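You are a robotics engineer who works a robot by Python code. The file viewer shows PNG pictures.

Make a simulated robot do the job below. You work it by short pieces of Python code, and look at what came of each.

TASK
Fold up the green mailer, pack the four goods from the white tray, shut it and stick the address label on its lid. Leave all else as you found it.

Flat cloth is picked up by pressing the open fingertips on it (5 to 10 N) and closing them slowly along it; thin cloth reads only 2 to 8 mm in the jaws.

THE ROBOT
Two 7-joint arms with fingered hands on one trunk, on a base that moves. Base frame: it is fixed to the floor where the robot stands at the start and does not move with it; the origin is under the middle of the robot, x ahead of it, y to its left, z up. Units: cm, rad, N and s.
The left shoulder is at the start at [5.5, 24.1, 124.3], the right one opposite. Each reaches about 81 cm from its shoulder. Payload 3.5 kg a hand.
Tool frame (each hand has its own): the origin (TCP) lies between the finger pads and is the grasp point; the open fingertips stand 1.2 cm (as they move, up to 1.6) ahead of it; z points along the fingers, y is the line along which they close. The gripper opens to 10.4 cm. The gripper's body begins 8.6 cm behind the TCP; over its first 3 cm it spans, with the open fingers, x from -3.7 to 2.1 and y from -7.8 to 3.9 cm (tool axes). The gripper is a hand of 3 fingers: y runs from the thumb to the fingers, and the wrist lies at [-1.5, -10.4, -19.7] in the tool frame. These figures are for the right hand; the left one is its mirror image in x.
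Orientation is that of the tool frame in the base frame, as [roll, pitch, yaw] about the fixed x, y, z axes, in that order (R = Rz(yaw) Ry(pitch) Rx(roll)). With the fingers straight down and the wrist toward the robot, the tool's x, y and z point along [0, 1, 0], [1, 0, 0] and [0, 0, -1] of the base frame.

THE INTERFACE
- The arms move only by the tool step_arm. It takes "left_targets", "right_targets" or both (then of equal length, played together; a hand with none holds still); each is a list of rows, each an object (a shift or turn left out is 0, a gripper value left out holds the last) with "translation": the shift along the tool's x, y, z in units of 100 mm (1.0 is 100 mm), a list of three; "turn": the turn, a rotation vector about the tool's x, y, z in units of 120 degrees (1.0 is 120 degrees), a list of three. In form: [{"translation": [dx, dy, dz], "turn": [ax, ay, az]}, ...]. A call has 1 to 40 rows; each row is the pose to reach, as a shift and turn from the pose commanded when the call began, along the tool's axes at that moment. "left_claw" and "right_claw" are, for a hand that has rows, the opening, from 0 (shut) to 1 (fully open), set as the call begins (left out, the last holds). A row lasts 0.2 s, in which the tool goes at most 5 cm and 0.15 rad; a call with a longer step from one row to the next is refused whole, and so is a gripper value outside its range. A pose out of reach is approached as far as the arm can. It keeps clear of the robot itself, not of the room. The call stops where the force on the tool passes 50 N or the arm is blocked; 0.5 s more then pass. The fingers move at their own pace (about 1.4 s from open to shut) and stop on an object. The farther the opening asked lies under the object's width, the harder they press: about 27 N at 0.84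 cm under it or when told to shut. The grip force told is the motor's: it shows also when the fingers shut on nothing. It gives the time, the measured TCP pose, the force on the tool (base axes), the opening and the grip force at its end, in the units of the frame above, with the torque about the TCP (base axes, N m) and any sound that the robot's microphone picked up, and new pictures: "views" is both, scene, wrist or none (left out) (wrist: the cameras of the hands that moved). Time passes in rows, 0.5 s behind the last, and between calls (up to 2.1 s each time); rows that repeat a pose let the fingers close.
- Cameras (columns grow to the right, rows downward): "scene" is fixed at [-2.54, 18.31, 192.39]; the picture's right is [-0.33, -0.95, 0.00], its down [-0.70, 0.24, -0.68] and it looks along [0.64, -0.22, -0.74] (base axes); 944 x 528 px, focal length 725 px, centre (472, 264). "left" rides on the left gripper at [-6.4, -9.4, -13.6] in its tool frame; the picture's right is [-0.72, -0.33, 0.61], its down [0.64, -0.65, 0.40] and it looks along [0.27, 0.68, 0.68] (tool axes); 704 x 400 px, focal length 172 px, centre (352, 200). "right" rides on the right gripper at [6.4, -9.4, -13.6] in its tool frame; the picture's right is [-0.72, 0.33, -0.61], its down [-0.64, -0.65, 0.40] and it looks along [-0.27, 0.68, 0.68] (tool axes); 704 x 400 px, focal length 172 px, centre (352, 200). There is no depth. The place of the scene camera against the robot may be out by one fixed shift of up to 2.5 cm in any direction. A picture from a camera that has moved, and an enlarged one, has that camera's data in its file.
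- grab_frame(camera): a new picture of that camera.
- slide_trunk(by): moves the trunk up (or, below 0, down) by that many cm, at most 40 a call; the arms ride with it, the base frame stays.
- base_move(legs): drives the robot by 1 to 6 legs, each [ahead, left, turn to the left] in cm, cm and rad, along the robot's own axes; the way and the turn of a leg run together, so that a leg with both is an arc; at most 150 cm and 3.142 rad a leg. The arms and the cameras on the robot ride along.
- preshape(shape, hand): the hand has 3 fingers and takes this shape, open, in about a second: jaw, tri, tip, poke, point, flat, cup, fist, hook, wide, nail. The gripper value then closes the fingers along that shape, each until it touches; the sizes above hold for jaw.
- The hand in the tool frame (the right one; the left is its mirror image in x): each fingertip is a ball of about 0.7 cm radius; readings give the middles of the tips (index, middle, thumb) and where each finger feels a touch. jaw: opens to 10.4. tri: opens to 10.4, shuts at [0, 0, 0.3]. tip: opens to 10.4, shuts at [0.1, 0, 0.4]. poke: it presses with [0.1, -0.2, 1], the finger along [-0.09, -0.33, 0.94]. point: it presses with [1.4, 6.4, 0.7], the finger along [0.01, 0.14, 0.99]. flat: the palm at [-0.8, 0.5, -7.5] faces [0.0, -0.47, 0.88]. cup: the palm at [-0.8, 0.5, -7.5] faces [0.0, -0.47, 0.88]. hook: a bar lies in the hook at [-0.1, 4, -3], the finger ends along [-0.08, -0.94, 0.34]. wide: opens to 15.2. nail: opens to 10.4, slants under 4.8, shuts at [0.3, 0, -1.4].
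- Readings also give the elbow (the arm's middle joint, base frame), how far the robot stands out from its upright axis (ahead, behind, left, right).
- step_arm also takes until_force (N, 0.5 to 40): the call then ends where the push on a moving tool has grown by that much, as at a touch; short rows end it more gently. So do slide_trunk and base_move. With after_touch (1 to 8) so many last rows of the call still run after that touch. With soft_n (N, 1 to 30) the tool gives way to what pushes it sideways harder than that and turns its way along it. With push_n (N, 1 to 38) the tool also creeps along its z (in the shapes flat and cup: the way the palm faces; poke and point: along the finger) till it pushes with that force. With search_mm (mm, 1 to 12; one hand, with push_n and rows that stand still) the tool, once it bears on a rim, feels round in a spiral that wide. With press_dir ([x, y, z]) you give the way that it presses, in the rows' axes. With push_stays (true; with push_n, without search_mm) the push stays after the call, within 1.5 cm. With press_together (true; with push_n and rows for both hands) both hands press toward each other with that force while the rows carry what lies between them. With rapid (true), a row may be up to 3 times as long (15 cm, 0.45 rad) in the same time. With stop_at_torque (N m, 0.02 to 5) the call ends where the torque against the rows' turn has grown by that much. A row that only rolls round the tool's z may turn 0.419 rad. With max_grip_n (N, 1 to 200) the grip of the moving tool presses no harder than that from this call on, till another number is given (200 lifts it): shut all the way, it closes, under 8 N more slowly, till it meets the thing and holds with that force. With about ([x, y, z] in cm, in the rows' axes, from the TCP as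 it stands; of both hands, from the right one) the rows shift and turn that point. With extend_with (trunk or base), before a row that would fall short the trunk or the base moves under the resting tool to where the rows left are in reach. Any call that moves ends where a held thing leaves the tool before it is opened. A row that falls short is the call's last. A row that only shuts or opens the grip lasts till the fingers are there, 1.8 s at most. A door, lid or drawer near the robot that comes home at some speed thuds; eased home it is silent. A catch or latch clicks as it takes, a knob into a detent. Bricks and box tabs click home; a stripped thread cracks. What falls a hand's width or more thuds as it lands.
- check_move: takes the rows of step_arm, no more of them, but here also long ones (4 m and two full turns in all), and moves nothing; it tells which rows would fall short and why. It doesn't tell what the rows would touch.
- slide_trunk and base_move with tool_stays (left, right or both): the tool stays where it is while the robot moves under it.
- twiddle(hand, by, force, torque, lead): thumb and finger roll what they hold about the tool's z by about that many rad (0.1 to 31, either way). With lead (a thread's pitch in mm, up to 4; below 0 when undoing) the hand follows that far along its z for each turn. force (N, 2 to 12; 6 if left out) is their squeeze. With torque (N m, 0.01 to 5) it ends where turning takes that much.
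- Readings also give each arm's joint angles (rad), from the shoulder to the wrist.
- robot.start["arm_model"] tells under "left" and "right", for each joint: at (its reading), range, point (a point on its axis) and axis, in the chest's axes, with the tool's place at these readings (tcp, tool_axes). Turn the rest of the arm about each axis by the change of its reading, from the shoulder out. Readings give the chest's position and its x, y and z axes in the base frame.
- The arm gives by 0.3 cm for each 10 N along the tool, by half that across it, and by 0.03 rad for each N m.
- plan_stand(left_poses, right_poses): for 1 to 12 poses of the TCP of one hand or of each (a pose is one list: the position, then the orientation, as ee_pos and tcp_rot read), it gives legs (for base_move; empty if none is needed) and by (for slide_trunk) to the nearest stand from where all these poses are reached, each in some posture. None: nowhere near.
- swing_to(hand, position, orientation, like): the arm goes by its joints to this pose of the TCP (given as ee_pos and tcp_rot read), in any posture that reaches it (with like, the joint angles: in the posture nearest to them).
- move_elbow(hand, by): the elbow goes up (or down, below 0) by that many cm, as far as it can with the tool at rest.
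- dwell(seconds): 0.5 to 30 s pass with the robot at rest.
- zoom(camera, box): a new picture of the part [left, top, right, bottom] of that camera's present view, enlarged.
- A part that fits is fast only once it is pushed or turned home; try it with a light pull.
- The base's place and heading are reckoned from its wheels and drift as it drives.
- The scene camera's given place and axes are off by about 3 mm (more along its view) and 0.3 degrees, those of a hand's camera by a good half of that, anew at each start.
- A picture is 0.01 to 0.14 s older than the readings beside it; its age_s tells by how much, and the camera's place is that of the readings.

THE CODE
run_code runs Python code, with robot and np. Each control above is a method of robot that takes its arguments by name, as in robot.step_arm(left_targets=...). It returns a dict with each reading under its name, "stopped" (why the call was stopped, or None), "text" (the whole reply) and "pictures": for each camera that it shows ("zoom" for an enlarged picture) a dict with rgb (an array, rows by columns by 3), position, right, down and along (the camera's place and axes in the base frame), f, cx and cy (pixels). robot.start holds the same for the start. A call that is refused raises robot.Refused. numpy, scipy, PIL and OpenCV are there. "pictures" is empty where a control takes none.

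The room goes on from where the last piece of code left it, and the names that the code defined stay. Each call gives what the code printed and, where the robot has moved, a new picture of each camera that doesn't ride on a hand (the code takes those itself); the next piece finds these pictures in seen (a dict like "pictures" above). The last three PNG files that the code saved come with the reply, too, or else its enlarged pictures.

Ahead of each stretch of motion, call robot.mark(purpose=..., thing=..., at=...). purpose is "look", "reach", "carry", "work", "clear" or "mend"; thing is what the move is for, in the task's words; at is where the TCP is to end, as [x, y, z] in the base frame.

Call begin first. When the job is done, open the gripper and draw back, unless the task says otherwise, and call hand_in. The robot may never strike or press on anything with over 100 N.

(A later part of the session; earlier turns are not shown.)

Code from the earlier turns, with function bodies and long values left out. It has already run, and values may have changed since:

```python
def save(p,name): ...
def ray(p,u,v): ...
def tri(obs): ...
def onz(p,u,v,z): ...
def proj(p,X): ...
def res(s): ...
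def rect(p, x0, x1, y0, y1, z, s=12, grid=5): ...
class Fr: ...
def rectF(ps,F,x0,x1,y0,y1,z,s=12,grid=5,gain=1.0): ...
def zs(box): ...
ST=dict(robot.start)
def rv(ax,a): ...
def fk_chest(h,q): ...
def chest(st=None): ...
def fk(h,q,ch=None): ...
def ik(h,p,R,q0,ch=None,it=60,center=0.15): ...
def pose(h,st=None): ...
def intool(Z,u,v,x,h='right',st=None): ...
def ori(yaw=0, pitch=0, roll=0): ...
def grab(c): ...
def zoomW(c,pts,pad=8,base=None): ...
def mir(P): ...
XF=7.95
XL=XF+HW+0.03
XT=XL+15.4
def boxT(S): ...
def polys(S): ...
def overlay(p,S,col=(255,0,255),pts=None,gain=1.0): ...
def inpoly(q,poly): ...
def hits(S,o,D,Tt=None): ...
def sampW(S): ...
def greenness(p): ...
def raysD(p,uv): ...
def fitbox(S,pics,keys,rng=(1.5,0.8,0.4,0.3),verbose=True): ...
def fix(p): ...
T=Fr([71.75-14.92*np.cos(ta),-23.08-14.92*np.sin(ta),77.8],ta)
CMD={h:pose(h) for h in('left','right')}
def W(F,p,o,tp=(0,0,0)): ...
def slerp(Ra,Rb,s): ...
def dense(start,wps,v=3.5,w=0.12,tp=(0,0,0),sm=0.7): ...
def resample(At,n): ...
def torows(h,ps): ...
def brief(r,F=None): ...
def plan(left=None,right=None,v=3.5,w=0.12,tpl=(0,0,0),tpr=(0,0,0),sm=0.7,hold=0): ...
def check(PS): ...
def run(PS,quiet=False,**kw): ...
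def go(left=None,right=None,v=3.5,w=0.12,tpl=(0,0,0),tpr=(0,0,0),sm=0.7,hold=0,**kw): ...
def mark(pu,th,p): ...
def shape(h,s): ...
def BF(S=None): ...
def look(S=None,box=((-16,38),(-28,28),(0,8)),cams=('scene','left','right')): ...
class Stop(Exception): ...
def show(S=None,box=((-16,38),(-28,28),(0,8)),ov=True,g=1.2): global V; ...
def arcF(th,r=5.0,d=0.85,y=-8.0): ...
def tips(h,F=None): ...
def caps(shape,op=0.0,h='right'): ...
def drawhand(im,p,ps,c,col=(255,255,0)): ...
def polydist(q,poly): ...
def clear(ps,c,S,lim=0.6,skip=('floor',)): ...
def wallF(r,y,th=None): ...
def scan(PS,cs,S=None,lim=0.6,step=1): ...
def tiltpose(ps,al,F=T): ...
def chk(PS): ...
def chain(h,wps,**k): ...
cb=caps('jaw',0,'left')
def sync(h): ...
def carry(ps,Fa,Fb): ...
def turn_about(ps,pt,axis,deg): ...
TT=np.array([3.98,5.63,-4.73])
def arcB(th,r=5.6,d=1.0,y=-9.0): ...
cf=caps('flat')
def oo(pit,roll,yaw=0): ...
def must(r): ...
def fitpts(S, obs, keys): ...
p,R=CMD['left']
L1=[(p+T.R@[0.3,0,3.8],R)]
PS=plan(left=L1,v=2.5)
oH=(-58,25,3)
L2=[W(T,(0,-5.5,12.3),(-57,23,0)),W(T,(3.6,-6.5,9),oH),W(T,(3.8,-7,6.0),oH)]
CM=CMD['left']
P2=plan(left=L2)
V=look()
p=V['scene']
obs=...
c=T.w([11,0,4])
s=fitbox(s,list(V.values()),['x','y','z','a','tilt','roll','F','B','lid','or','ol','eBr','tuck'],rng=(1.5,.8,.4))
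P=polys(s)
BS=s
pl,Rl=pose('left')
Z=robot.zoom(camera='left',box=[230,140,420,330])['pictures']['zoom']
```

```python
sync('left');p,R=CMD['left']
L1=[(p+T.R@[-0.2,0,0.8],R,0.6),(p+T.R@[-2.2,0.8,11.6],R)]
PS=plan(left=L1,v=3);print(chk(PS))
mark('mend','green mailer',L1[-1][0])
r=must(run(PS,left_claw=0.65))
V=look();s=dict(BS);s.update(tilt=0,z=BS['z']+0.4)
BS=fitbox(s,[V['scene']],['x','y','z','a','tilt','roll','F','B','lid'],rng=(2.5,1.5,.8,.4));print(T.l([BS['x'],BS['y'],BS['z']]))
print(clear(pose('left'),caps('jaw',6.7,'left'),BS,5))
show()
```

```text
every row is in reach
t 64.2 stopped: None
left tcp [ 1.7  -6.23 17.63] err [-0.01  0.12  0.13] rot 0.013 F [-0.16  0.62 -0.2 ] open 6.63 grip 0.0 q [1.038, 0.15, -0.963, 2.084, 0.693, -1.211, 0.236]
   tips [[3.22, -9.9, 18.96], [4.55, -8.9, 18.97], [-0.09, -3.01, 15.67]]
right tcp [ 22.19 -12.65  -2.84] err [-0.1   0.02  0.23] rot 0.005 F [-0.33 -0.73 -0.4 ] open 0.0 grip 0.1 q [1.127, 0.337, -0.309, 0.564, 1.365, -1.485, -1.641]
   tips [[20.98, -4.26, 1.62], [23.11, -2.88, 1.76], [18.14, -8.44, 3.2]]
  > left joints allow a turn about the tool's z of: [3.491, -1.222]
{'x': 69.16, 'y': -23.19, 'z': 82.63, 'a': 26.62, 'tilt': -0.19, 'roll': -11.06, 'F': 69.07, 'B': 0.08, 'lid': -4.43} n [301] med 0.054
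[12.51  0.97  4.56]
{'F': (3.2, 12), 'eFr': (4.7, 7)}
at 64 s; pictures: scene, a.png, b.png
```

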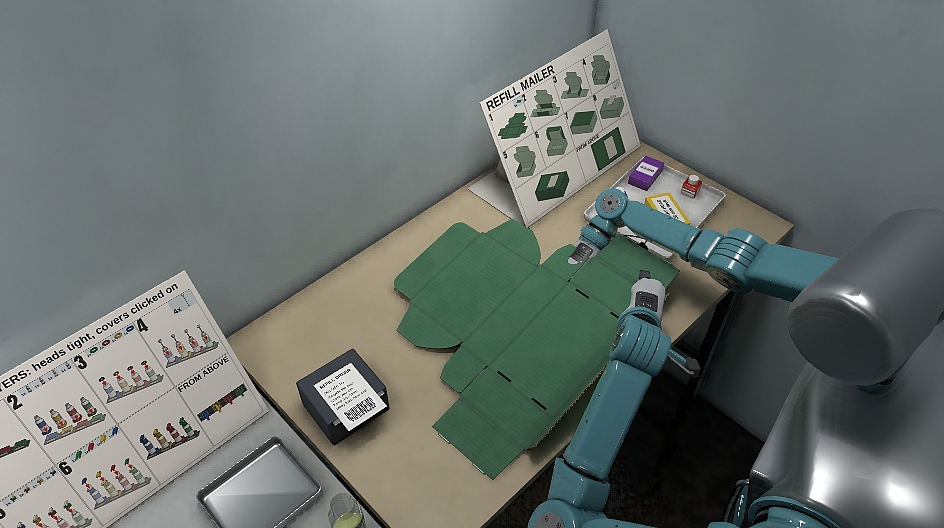

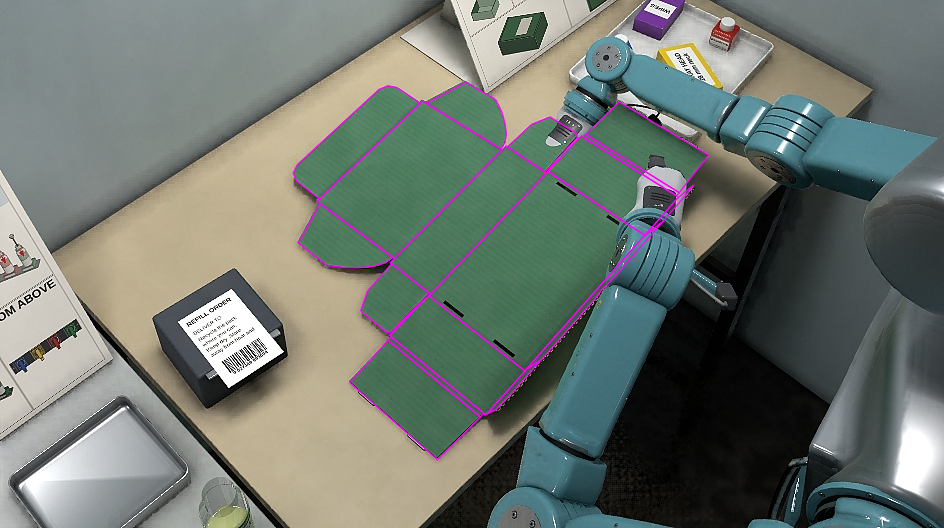

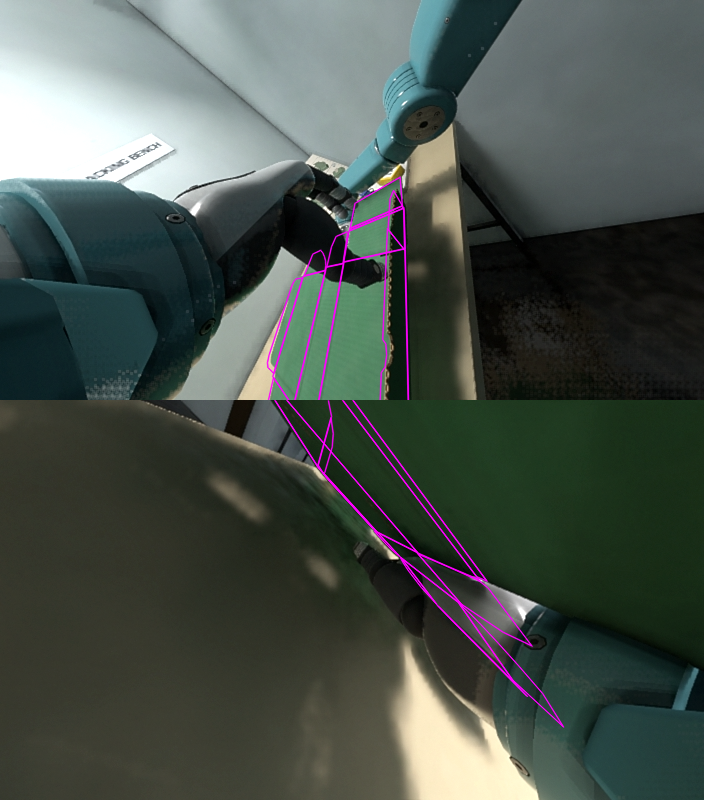

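```python
sync('left')
oK=(-70,16,0)
L1=[W(T,(6,-4.5,15.5),(-65,20,0),)+(1.5,),W(T,(8.3,-3,10),oK)+(2,),W(T,(7.6,-2.5,7.0),oK)+(2,)]
L2=[W(T,(0.3,-2.5,6.6),oK)]
PS=plan(left=L1);print(chk(chain('left',L1+L2+[W(T,(-2,-3,1.6),oK)])));scan(PS,{'left':caps('jaw',1,'left')},lim=1.0)
mark('mend','green mailer',L2[-1][0])
r=must(run(PS,left_claw=0.0,quiet=True));print(r['left_opening'])
assert r['left_opening']<0.3
r=must(go(left=L2,v=1.5))
V=look();s=dict(BS);c=T.w([7,0.6,4.3]);s.update(x=c[0],y=c[1],z=c[2])
show(s,ov=False)
```

```text
every row is in reach
0.01
t 68.4 stopped: None
left tcp [ 0.25 -2.56  6.49] err [-0.05 -0.06 -0.11] rot 0.006 F [ 1.05  0.62 -0.2 ] open 0.01 grip 26.5 q [0.946, 0.304, -1.037, 1.939, 0.972, -1.066, -0.127]
   tips [[-0.13, -3.16, 6.16], [1.39, -2.25, 6.15], [0.32, -2.47, 6.33]]
right tcp [ 22.19 -12.66  -2.85] err [-0.09  0.01  0.22] rot 0.005 F [ 0.29  0.64 -0.7 ] open 0.0 grip 0.1 q [1.127, 0.339, -0.309, 0.565, 1.365, -1.485, -1.639]
   tips [[20.98, -4.27, 1.61], [23.11, -2.89, 1.75], [18.15, -8.46, 3.19]]
  > left joints allow a turn about the tool's z of: [3.142, -1.571]
at 68 s; pictures: scene, a.png, b.png
```

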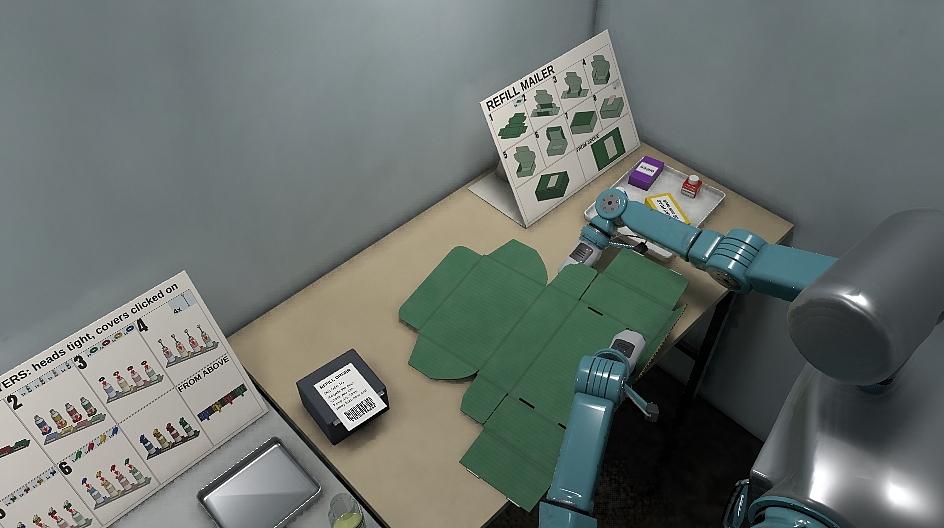

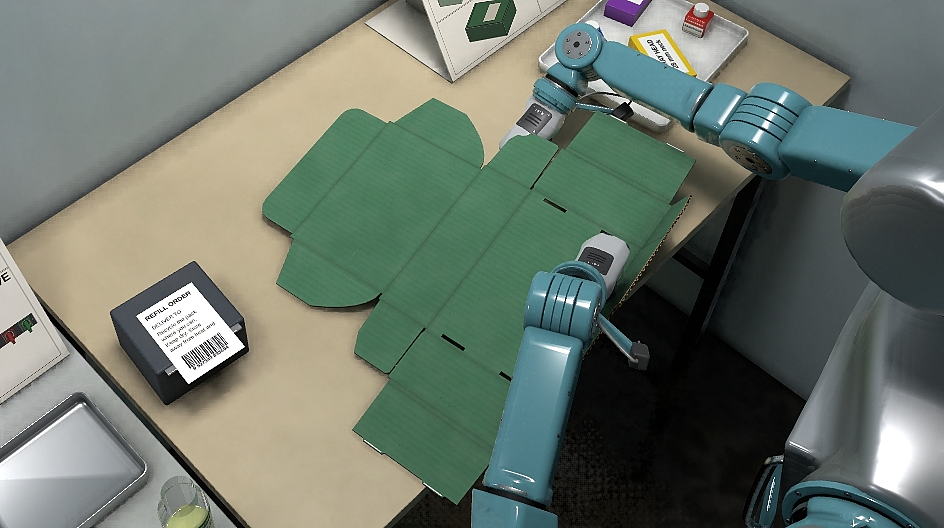

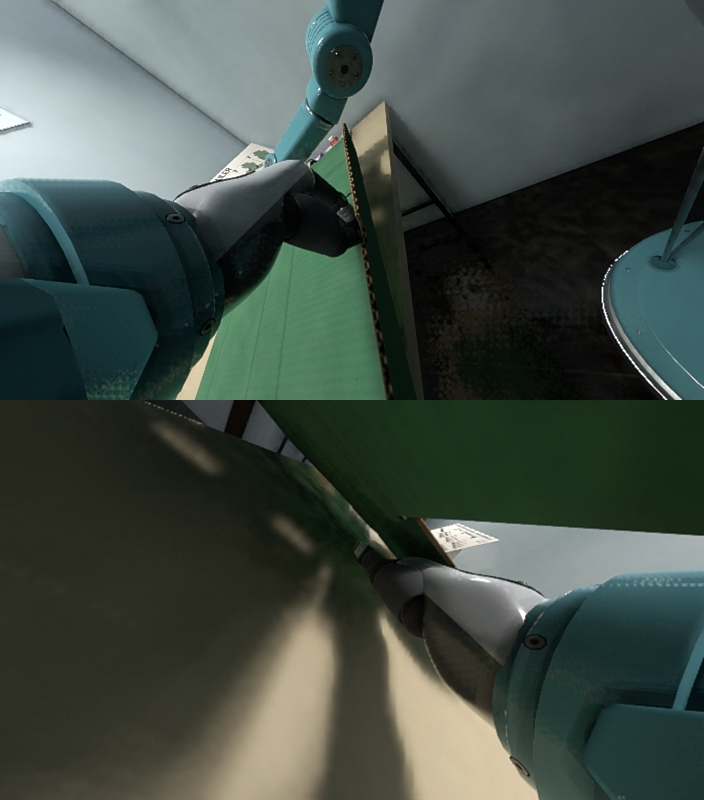

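```python
p=V['scene']
obs=[(p,'il',(7.33,27.2),(353,431)),(p,'il',(-7.33,27.2),(458,503)),(p,'floor',(4.2,11.45),(453,342)),(p,'floor',(4.2,-11.45),(555,205)),(p,'dl',(XL+12.5,17.35),(277,283)),(p,'lid',(XT,11),(291,235)),(p,'dr',(XL+12.5,-17.35),(434,98)),(p,'eBl',(XF+5.4,19.3),(355,355)),(p,'lid',(XL,11),(382,293)),(p,'ir',(-7.33,-27.2),(696,160))]
s=fitpts(s,obs,['x','y','z','a','tilt','roll','B','lid'])
s=fitbox(s,list(V.values()),['x','y','z','a','tilt','roll','F','B','lid','or','ol','eBr','tuck'],rng=(1.5,.8,.4));print(T.l([s['x'],s['y'],s['z']]),s['a']-24.45)
P=polys(s)
for n in('floor','F','ir','il','eBr','dr'): print(n,T.l(P[n]).round(1).tolist())
BS=s
print(T.l(V['right']['position']),clear(pose('right'),cf,BS,1.5),clear(pose('left'),cb,BS,2.5,skip=()))
save(overlay(V['scene'],s),'a.png');save(np.vstack([overlay(V['left'],s,gain=1.6),overlay(V['right'],s,gain=1.6)]),'b.png')
save(zs([560,205,700,300]),'c.png')
```

```text
{'x': 64.2, 'y': -25.0, 'z': 81.8, 'a': 32.4, 'tilt': -1.5, 'roll': -10.2, 'B': -0.9, 'lid': 1.3} max px 2.1
{'x': 63.87, 'y': -24.77, 'z': 82.17, 'a': 32.73, 'tilt': 0.46, 'roll': -10.42, 'F': 70.01, 'B': -1.7, 'lid': -1.14, 'or': 1.36, 'ol': 4.11, 'eBr': 2.27, 'tuck': -1.62} n [297, 112, 70] med 0.049
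[7.05 1.72 4.1 ] 8.28488534604043
floor [[0.9, -11.2, 6.2], [16.6, -8.9, 6.4], [13.2, 14.6, 2.0], [-2.5, 12.4, 1.9]]
F [[0.8, -10.9, 6.2], [-2.5, 12.1, 1.9], [-5.1, 12.9, 8.6], [-3.6, 2.4, 10.5], [-3.3, 2.1, 9.9], [-3.1, 1.3, 9.7], [-3.1, 0.6, 10.1], [-3.3, 0.4, 10.9], [-1.8, -10.1, 12.8]]
ir [[2.3, -18.8, 7.8], [17.5, -16.6, 8.0], [18.1, -23.6, 9.4], [3.6, -25.7, 9.3]]
il [[-3.4, 20.2, 1.0], [11.8, 22.4, 1.1], [10.5, 29.4, 0.3], [-4.0, 27.3, 0.2]]
eBr [[16.8, -8.6, 6.3], [17.8, -15.4, 7.8], [18.3, -15.8, 7.9], [23.0, -15.1, 7.8], [23.9, -12.5, 7.2], [23.5, -7.6, 6.2]]
dr [[23.9, -6.8, 6.0], [24.3, -7.9, 6.2], [25.3, -9.1, 6.4], [26.8, -10.2, 6.6], [28.7, -11.2, 6.7], [31.1, -12.1, 6.9], [36.9, -11.3, 6.6], [38.2, -4.8, 5.4]]
[ 15.87 -25.25   7.7 ] {'eBr': (-0.1, 1), 'ir': (0.3, 4), 'table': (0.8, 9)} {'floor': (0.6, 12), 'F': (-0.2, 7)}
at 68 s; pictures: a.png, b.png, c.png
```

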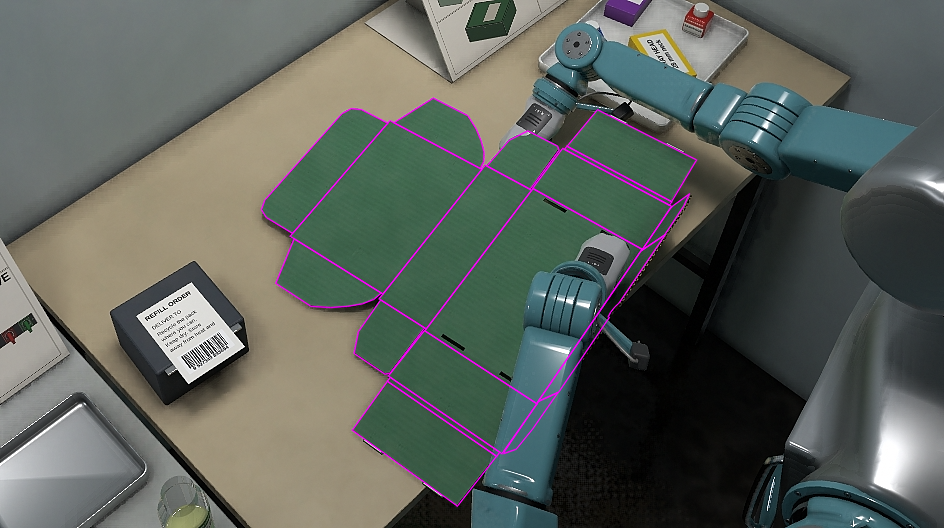

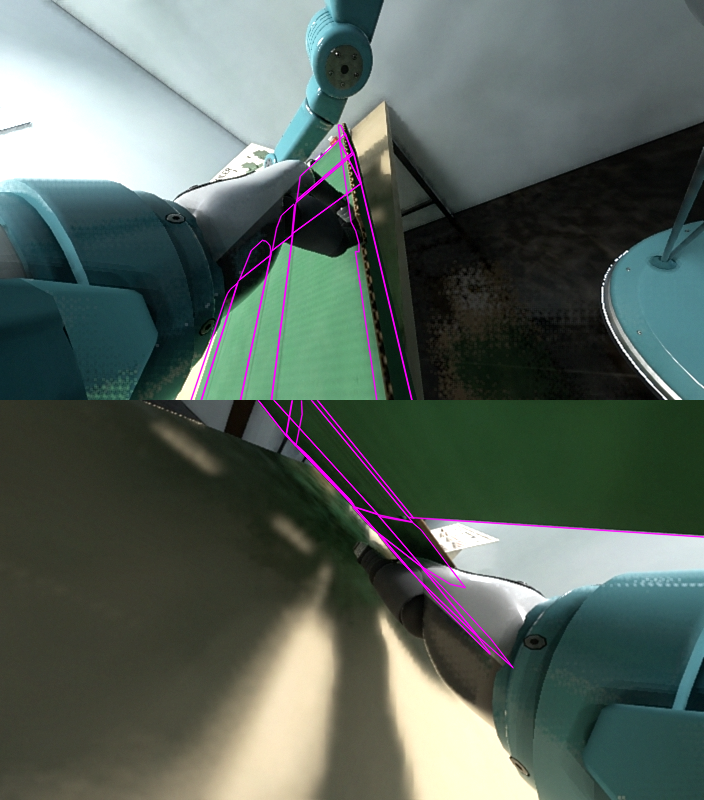

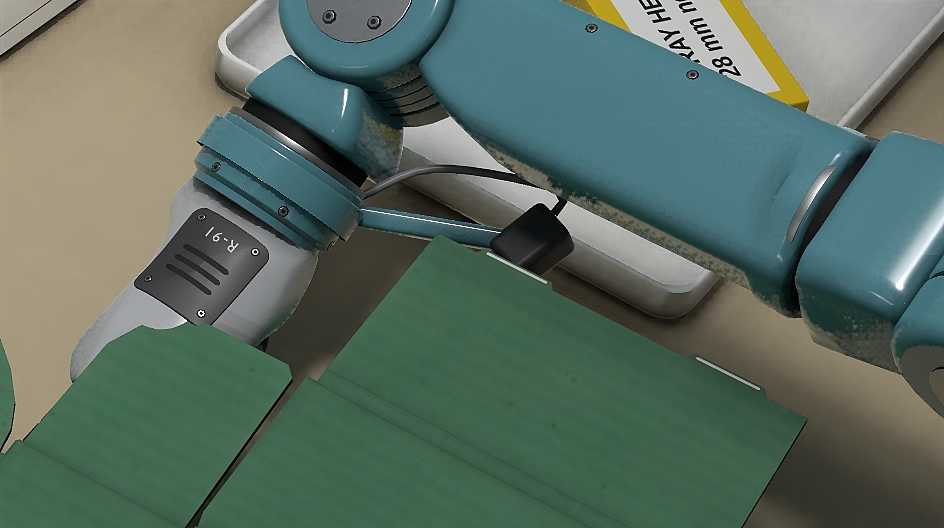

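```python
L2=[W(T,(2.0,-8.8,7.3),oK),W(T,(-2.2,-9.2,6.6),oK)+(1.3,),W(T,(-1.8,-9.0,3.0),oK)+(1.5,)]
PS=plan(left=L2,v=2.5);print(chk(PS))
mark('mend','green mailer',L2[-1][0])
r=must(run(PS))
show(ov=False)
```

```text
every row is in reach
t 70.8 stopped: None
left tcp [-2.05 -9.1   2.91] err [-0.25 -0.1  -0.09] rot 0.009 F [-0.34  0.7  -0.3 ] open 0.01 grip 27.3 q [0.883, 0.148, -1.155, 1.845, 0.773, -1.012, -0.049]
   tips [[-2.43, -9.7, 2.58], [-0.91, -8.8, 2.57], [-1.98, -9.01, 2.75]]
right tcp [ 22.19 -12.66  -2.84] err [-0.09  0.02  0.23] rot 0.005 F [ 0.62 -1.05 -0.5 ] open 0.0 grip 0.0 q [1.127, 0.339, -0.309, 0.565, 1.365, -1.485, -1.639]
   tips [[20.99, -4.26, 1.62], [23.12, -2.88, 1.76], [18.15, -8.45, 3.2]]
  > left joints allow a turn about the tool's z of: [2.269, -1.047]
at 71 s; pictures: scene, a.png, b.png
```

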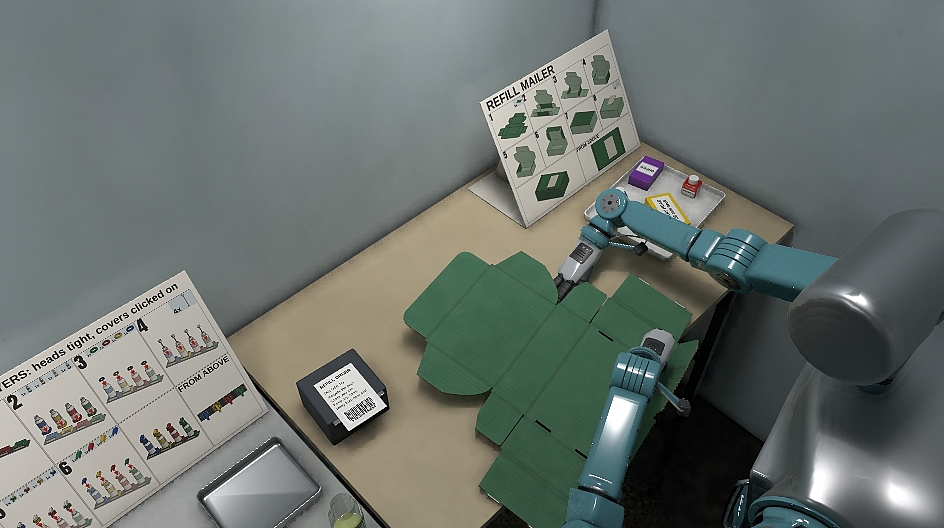

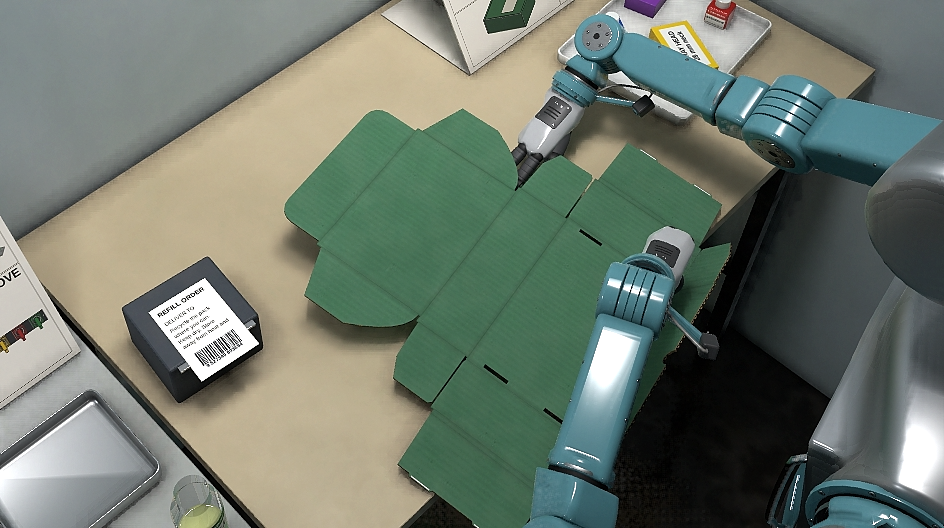

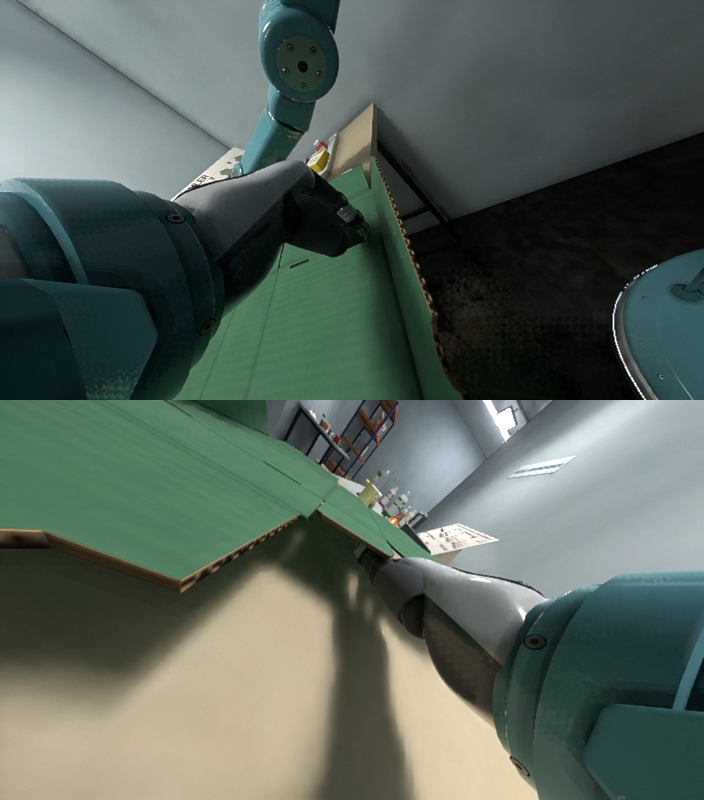

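```python
p=V['scene']
obs=[(p,'il',(7.33,27.2),(398,465)),(p,'floor',(4.2,11.45),(496,374)),(p,'floor',(4.2,-11.45),(591,237)),(p,'dl',(XL+12.5,17.35),(305,294)),(p,'lid',(XT,11),(318,245)),(p,'dr',(XL+12.5,-17.35),(463,109)),(p,'eBl',(XF+5.4,19.3),(393,378)),(p,'lid',(XL,11),(418,317)),(p,'ir',(-7.33,-27.2),(722,205)),(p,'ir',(7.33,-27.2),(626,144))]
s=dict(BS);s.update(roll=0,tilt=12,z=79.5)
s=fitpts(s,obs,['x','y','z','a','tilt','roll','B','lid'])
s=fitbox(s,list(V.values()),['x','y','z','a','tilt','roll','F','B','lid','or','ol','eBr','tuck'],rng=(1.5,.8,.4));print(T.l([s['x'],s['y'],s['z']]),s['a']-24.45)
P=polys(s)
for n in('floor','F','ir','il','eBr','dr'): print(n,T.l(P[n]).round(1).tolist())
BS=s
print(clear(pose('right'),cf,BS,1.5),clear(pose('left'),cb,BS,2.5,skip=()))
Rf,tf=boxT(BS)['floor']
print('right tips in floor frame',(np.array(ST['right_fingertips'])@pose('right')[1].T+pose('right')[0]-tf)@Rf)
save(overlay(V['scene'],s),'a.png');save(np.vstack([overlay(V['left'],s,gain=1.6),overlay(V['right'],s,gain=1.6)]),'b.png')
```

```text
{'x': 59.8, 'y': -25.9, 'z': 79.1, 'a': 36.0, 'tilt': 12.3, 'roll': -3.5, 'B': -0.9, 'lid': -0.1} max px 2.4
{'x': 59.82, 'y': -25.83, 'z': 78.9, 'a': 36.09, 'tilt': 12.88, 'roll': -3.77, 'F': 66.6, 'B': 1.7, 'lid': -4.0, 'or': 2.06, 'ol': 3.4, 'eBr': 6.04, 'tuck': -2.17} n [286, 80, 201] med 0.074
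[2.92 2.43 0.83] 11.642497118023979
floor [[-2.4, -11.0, -0.2], [12.8, -7.9, 3.4], [8.2, 15.9, 1.8], [-6.9, 12.7, -1.7]]
F [[-2.5, -10.7, -0.2], [-6.9, 12.4, -1.7], [-11.1, 12.0, 4.1], [-9.1, 1.5, 4.8], [-8.6, 1.2, 4.2], [-8.3, 0.5, 4.0], [-8.4, -0.3, 4.3], [-8.7, -0.6, 4.9], [-6.7, -11.1, 5.6]]
ir [[-0.7, -18.7, 0.7], [13.9, -15.7, 4.1], [14.9, -22.8, 4.7], [0.9, -25.7, 1.5]]
il [[-8.3, 20.5, -1.7], [6.4, 23.6, 1.7], [4.6, 30.5, 1.6], [-9.4, 27.6, -1.7]]
eBr [[13.0, -7.5, 3.4], [14.1, -14.4, 4.6], [14.6, -14.7, 4.8], [19.0, -13.8, 6.0], [19.8, -11.1, 5.9], [19.3, -6.2, 5.1]]
dr [[19.7, -5.3, 5.2], [20.1, -6.4, 5.3], [21.2, -7.5, 5.5], [22.7, -8.6, 5.9], [24.6, -9.5, 6.3], [27.0, -10.3, 6.8], [32.7, -9.1, 7.8], [33.6, -2.5, 7.8]]
{'eBr': (0.6, 1), 'dr': (1.2, 6), 'table': (0.8, 9)} {'floor': (1.6, 9), 'F': (1.1, 7), 'eFr': (1.1, 7), 'or': (1.8, 9), 'table': (2.0, 9)}
right tips in floor frame [[ 16.11  -9.99  -3.54]
 [ 18.45  -9.05  -3.87]
 [ 12.93 -13.67  -1.43]]
at 71 s; pictures: a.png, b.png
```

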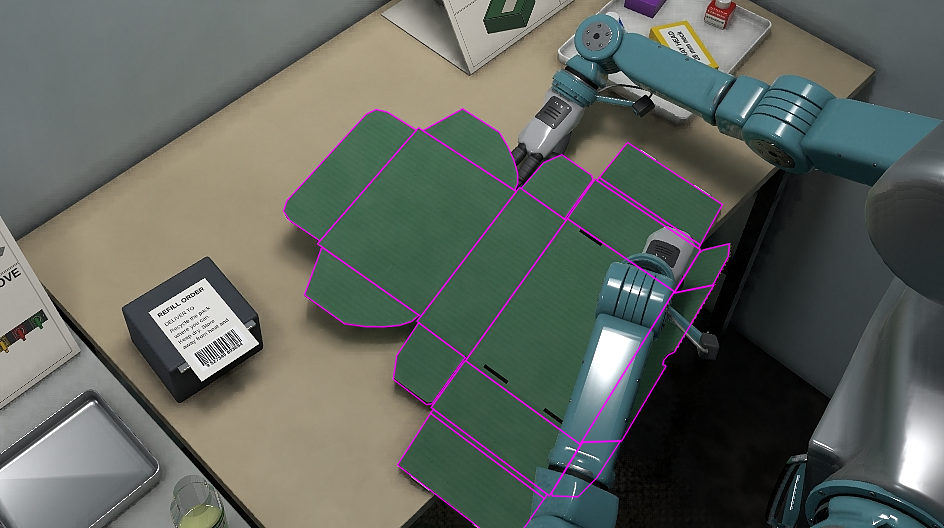

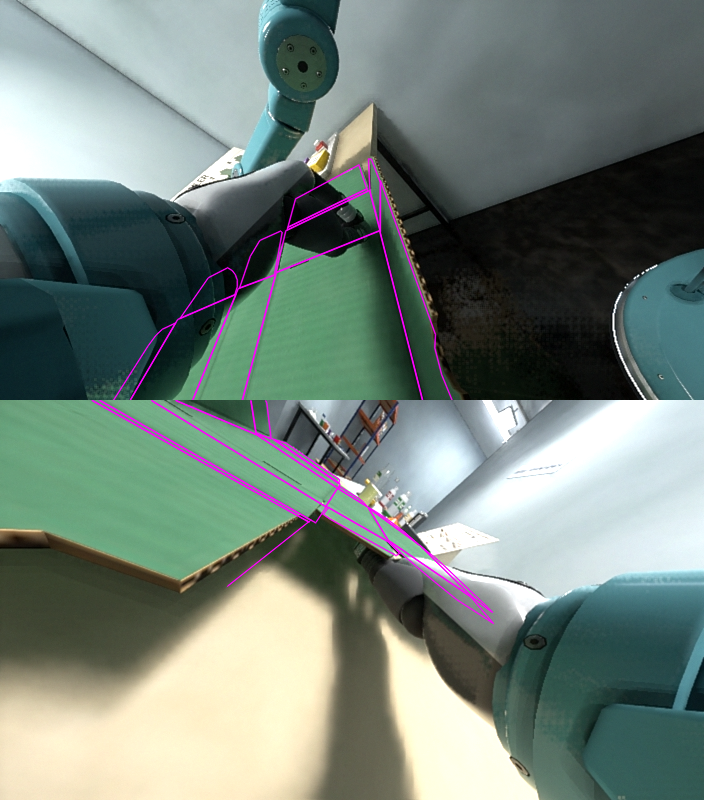

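```python
sync('left');sync('right')
B=Fr(T.w([3.0,2.4,0]),np.radians(36.0))
Sf={'x':B.o[0],'y':B.o[1],'z':78.2,'a':36.0,'F':70}
for o in [(-40,30,5),(-50,30,5),(-58,28,3),(-50,22,3),(-65,30,8),(-55,35,5)]:
    ps=W(B,(-2.0,-8.3,1.2),o)
    for lid in range(0,-70,-3):
        oo_=clear(ps,cb,{**Sf,'B':150,'lid':lid},0.0);oo_.pop('table',None);oo_.pop('F',None)
        if not oo_:break
    print(o,lid,clear(ps,cb,Sf,0.8),chk(plan(left=[W(B,(-3,-8.5,3.6),o),ps])))
for th,yw in ((40,80),(50,83),(60,86),(80,88),(120,93),(150,95)):
    print(th,chk(plan(right=[W(B,arcB(40),(80,15),TT),W(B,arcB(th),(yw,15),TT)],tpr=TT)))
```

```text
(-40, 30, 5) -33 {'F': (0.2, 2), 'table': (-0.2, 12)} every row is in reach
(-50, 30, 5) -33 {'F': (0.2, 2), 'table': (-0.2, 12)} every row is in reach
(-58, 28, 3) -39 {'table': (-0.2, 12)} every row is in reach
(-50, 22, 3) -42 {'table': (-0.2, 12)} every row is in reach
(-65, 30, 8) -39 {'table': (-0.2, 12)} every row is in reach
(-55, 35, 5) -30 {'F': (-0.7, 2), 'table': (-0.3, 12)} every row is in reach
40 every row is in reach
50 every row is in reach
60 every row is in reach
80 every row is in reach
120 every row is in reach
150 every row is in reach
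at 71 s; pictures: scene
```

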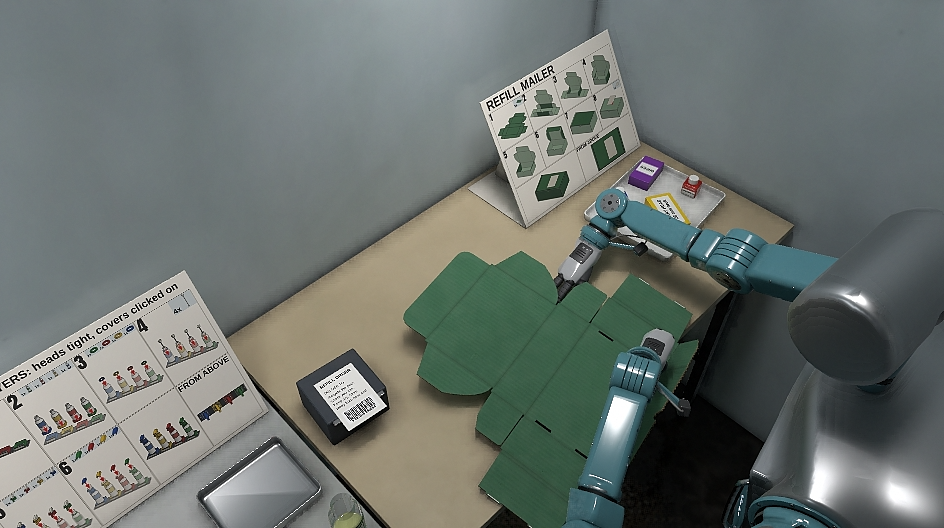

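```python
oH=(-50,30,5)
def down(h): return (CMD[h][1].T@[0,0,-1.]).tolist()
mark('reach','green mailer',B.w([-2,-8.3,1.3]))
r=must(go(left=[W(B,(-3,-8.8,3.6),oH),W(B,(-2,-8.3,3.0),oH),W(B,(-2,-8.3,1.65),oH)+(0.8,)],v=2))
mark('work','back wall of the mailer',W(B,arcB(42),(81,15),TT)[0])
r=must(go(left=[W(B,(-2,-8.3,1.1),oH)],right=[W(B,arcB(42),(81,15),TT)],tpr=TT,v=1.0))
r=must(run({'left':[CMD['left']]*4},push_n=26,push_stays=True,press_dir=down('left')))
V=look();s={**Sf,'B':40}
show(s)
```

```text
t 73.1 stopped: None
left tcp [ 2.86 -6.15  2.03] err [ 0.16 -0.02  0.38] rot 0.006 F [-0.58  2.35  7.9 ] open 0.01 grip 27.3 q [0.504, 0.12, -1.037, 1.937, -0.079, -0.866, 0.33]
   tips [[2.92, -6.89, 1.77], [3.75, -5.37, 1.9], [2.92, -6.05, 1.87]]
right tcp [ 22.15 -12.66  -2.86] err [-0.04 -0.   -0.02] rot 0.004 F [ 0.23 -0.22 -1.1 ] open 0.0 grip 0.1 q [1.129, 0.337, -0.309, 0.562, 1.365, -1.485, -1.641]
   tips [[20.95, -4.26, 1.59], [23.2, -2.9, 1.77], [18.12, -8.44, 3.19]]
  > right_touch: [-, [-0.81, 5.67, -7.28], [2.96, 1.37, -8.17]]
  > left joints allow a turn about the tool's z of: [4.189, -0.349]
t 74.9 stopped: None
left tcp [ 2.6  -6.12  1.91] err [-0.1   0.01  0.81] rot 0.009 F [-5.16  5.09 13.1 ] open 0.01 grip 27.1 q [0.496, 0.124, -1.037, 1.941, -0.086, -0.86, 0.33]
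   tips [[2.66, -6.86, 1.65], [3.33, -5.29, 1.82], [2.71, -6.09, 1.88]]
right tcp [21.36 -7.99 -2.91] err [-0.13 -0.1  -0.04] rot 0.007 F [ 1.52 -2.45 -2.5 ] open 0.0 grip 0.0 q [1.114, 0.265, -0.328, 0.613, 1.34, -1.456, -1.588]
   tips [[19.86, 0.34, 1.57], [22.06, 1.78, 1.75], [17.27, -3.94, 3.1]]
  > right_touch: [-, [-0.83, 3.86, -8.64], [2.17, 0.23, -9.3]]
  > left joints allow a turn about the tool's z of: [4.189, -0.349]
  > right joints allow a turn about the tool's z of: [3.316, 0.0]
t 76.2 stopped: None
left tcp [ 2.7  -6.03  1.66] err [-0.32  0.22  0.72] rot 0.000 F [-8.83  7.64 24.8 ] open 0.01 grip 27.0 q [0.489, 0.127, -1.037, 1.934, -0.094, -0.836, 0.332]
   tips [[2.76, -6.77, 1.4], [3.57, -5.33, 1.61], [2.73, -5.96, 1.59]]
right tcp [21.4  -7.89 -3.08] err [-0.09  0.   -0.21] rot 0.007 F [ 1.87 -2.17 -4.1 ] open 0.0 grip 0.2 q [1.112, 0.265, -0.326, 0.611, 1.34, -1.454, -1.592]
   tips [[19.83, 0.51, 1.46], [21.99, 1.83, 1.37], [17.21, -3.83, 3.01]]
  > left_mean force: [-10.21, 3.1, 21.87]
  > left_still pressing with: 26
  > right_mean force: [2.88, -2.2, -3.98]
  > right_touch: [[1.11, 4.61, -7.41], -, [3.75, 4.18, -6.46]]
  > left joints allow a turn about the tool's z of: [4.189, -0.349]
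at 76 s; pictures: scene, a.png, b.png
```

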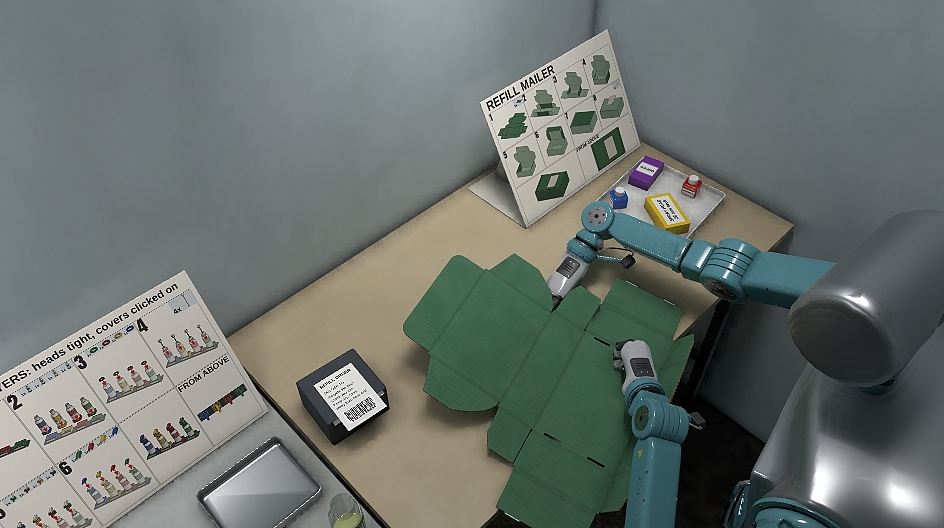

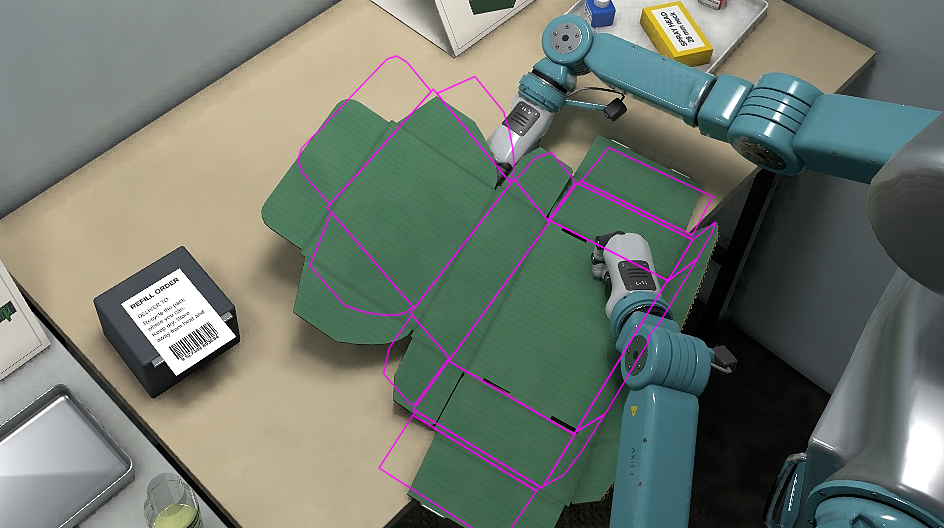

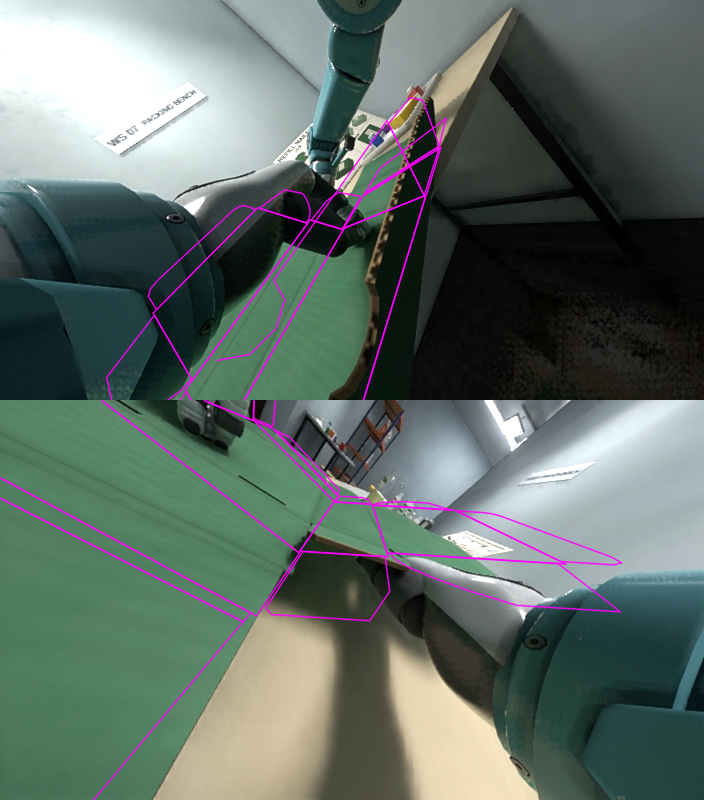

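```python
p=V['scene']
obs=[(p,'il',(7.33,27.2),(407,492)),(p,'floor',(4.2,11.45),(496,385)),(p,'floor',(-4.2,11.45),(563,424)),(p,'floor',(4.2,-11.45),(573,235)),(p,'dl',(XL+12.5,17.35),(293,311)),(p,'lid',(XT,11),(303,254)),(p,'dr',(XL+12.5,-17.35),(436,96)),(p,'eBl',(XF+5.4,19.3),(394,393)),(p,'lid',(XL,11),(412,334)),(p,'ir',(7.33,-27.2),(598,135)),(p,'ir',(-7.33,-27.2),(705,183))]
s=fitpts(s,obs,['x','y','z','a','tilt','roll','B','lid'])
s=fitbox(s,list(V.values()),['x','y','z','a','tilt','roll','F','B','lid','or','ol','eBr','dr','tuck'],rng=(1.5,.8,.4));print(T.l([s['x'],s['y'],s['z']]),s['a']-24.45)
P=polys(s)
for n in('floor','ir','il','eBr','dr'): print(n,T.l(P[n]).round(1).tolist())
BS=s;B=BF()
print(clear(pose('right'),cf,BS,1.5),clear(pose('left'),cb,BS,2.5,skip=()))
print(tips('left'),tips('right'))
save(overlay(V['scene'],s),'a.png');save(np.vstack([overlay(V['left'],s,gain=1.3),overlay(V['right'],s,gain=1.3)]),'b.png')
```

```text
{'x': 59.4, 'y': -26.6, 'z': 77.9, 'a': 41.8, 'tilt': 7.2, 'roll': -3.6, 'B': 11.7, 'lid': 3.3} max px 6.2
{'x': 58.84, 'y': -26.31, 'z': 78.14, 'a': 42.3, 'tilt': 9.2, 'roll': -2.17, 'F': 67.27, 'B': 11.11, 'lid': 1.95, 'or': 2.64, 'ol': 1.05, 'eBr': -11.36, 'dr': 10.81, 'tuck': -0.46} n [268, 156, 182] med 0.082
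[1.84 2.41 0.07] 17.84785410897184
floor [[-2.0, -11.5, -0.8], [12.9, -6.7, 1.8], [5.7, 16.3, 0.9], [-9.3, 11.5, -1.7]]
ir [[0.6, -19.0, -0.1], [15.0, -14.3, 2.4], [16.8, -21.3, 2.9], [3.0, -25.7, 0.6]]
il [[-11.4, 19.2, -1.8], [3.0, 23.8, 0.7], [0.5, 30.5, 0.5], [-13.3, 26.1, -1.8]]
eBr [[13.1, -6.4, 1.9], [15.6, -12.8, 0.8], [16.2, -13.1, 0.9], [20.4, -11.7, 2.5], [20.6, -9.0, 3.4], [19.1, -4.4, 4.2]]
dr [[19.3, -3.5, 4.4], [19.8, -4.5, 4.7], [20.8, -5.5, 5.3], [22.3, -6.4, 6.1], [24.1, -7.1, 7.0], [26.3, -7.7, 8.1], [31.5, -5.9, 10.3], [32.0, 0.8, 9.8]]
{'B': (-0.4, 11), 'lid': (0.6, 8), 'eBr': (-1.0, 11), 'dr': (0.4, 0), 'table': (0.6, 9)} {'floor': (0.1, 12), 'or': (2.2, 7), 'table': (0.2, 12)}
[[-1.94 -9.02  1.4 ]
 [-0.73 -7.9   1.61]
 [-1.72 -8.23  1.59]] [[ 16.55  -7.32   1.46]
 [ 19.    -6.72   1.37]
 [ 12.73 -10.65   3.01]]
at 76 s; pictures: a.png, b.png
```

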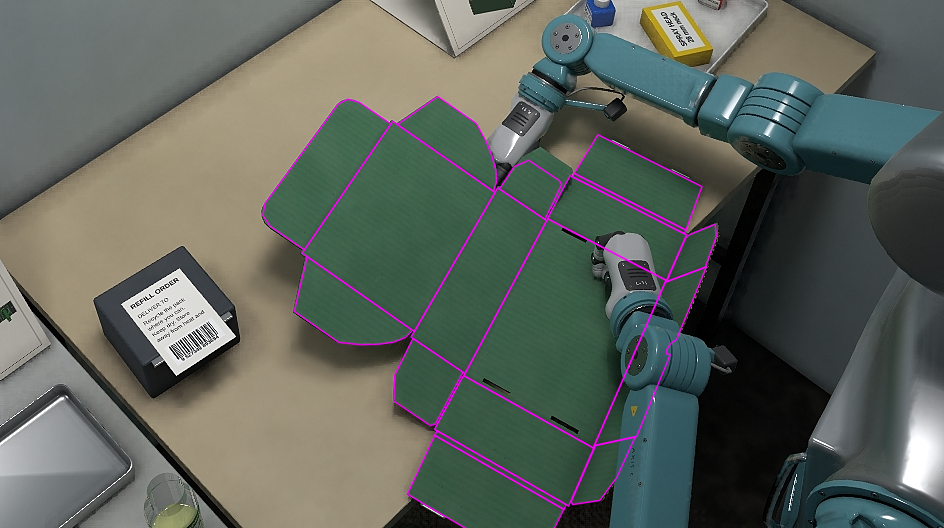

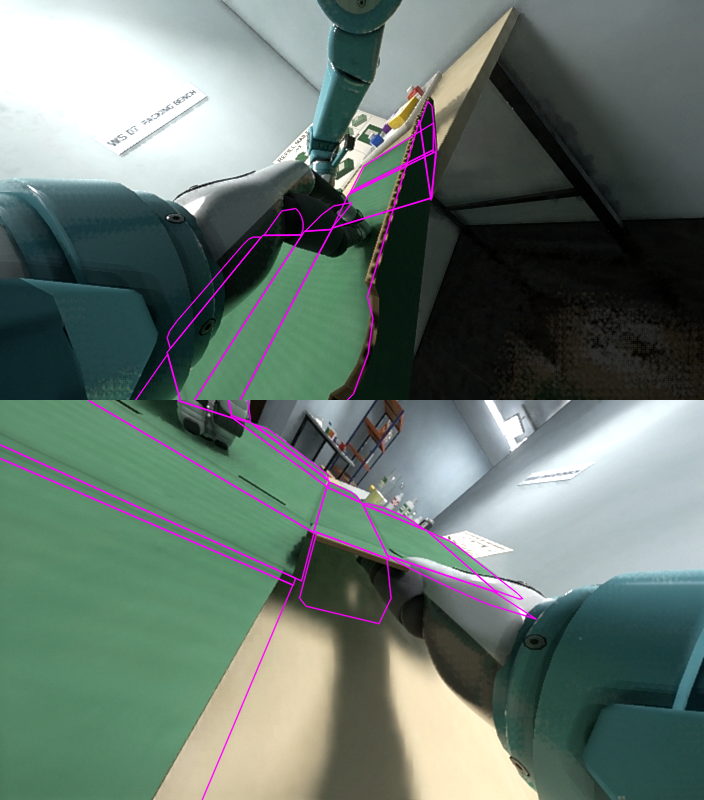

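```python
sync('left');p,R=CMD['left']
mark('work','back wall of the mailer',p)
r=must(run({'left':[(p+T.R@[-0.05,0.05,0],R)]*7},push_n=38,push_stays=True,press_dir=down('left')))
V=look();s=dict(BS);s['eBr']=12
s=fitbox(s,list(V.values()),['x','y','z','a','tilt','roll','B','lid','eBr','dr'],rng=(2.5,1.5,.8,.4));print(T.l([s['x'],s['y'],s['z']]),s['a']-24.45)
show(s)
```

```text
t 78.4 stopped: None
left tcp [ 2.81 -6.18  1.1 ] err [-0.28  0.24  0.93] rot 0.000 F [-3.52  6.99 34.4 ] open 0.01 grip 9.6 q [0.471, 0.129, -1.035, 1.913, -0.113, -0.792, 0.337]
   tips [[2.75, -6.86, 0.81], [3.66, -5.35, 1.06], [3.0, -6.14, 1.12]]
right tcp [21.45 -7.86 -3.06] err [-0.03  0.03 -0.19] rot 0.007 F [ 2.38 -1.52 -6.3 ] open 0.0 grip 0.0 q [1.11, 0.267, -0.33, 0.62, 1.335, -1.45, -1.588]
   tips [[19.9, 0.78, 1.92], [21.93, 1.9, 1.53], [17.42, -3.72, 2.99]]
  > left_mean force: [-10.48, 5.28, 33.88]
  > left_still pressing with: 38
  > left_touch: [-, [0.75, -0.07, 0.71], -]
  > right_mean force: [2.03, -0.99, -6.52]
  > right_touch: [[1.34, 3.57, -8.49], -, [3.76, 3.85, -6.55]]
  > left joints allow a turn about the tool's z of: [1.222, -0.349]
{'x': 58.84, 'y': -26.32, 'z': 78.0, 'a': 42.09, 'tilt': 0.33, 'roll': 0.65, 'B': 41.08, 'lid': -15.26, 'eBr': 18.01, 'dr': 21.91} n [232, 130, 166] med 0.089
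[ 1.82  2.4  -0.07] 17.641558256681822
at 79 s; pictures: scene, a.png, b.png
```

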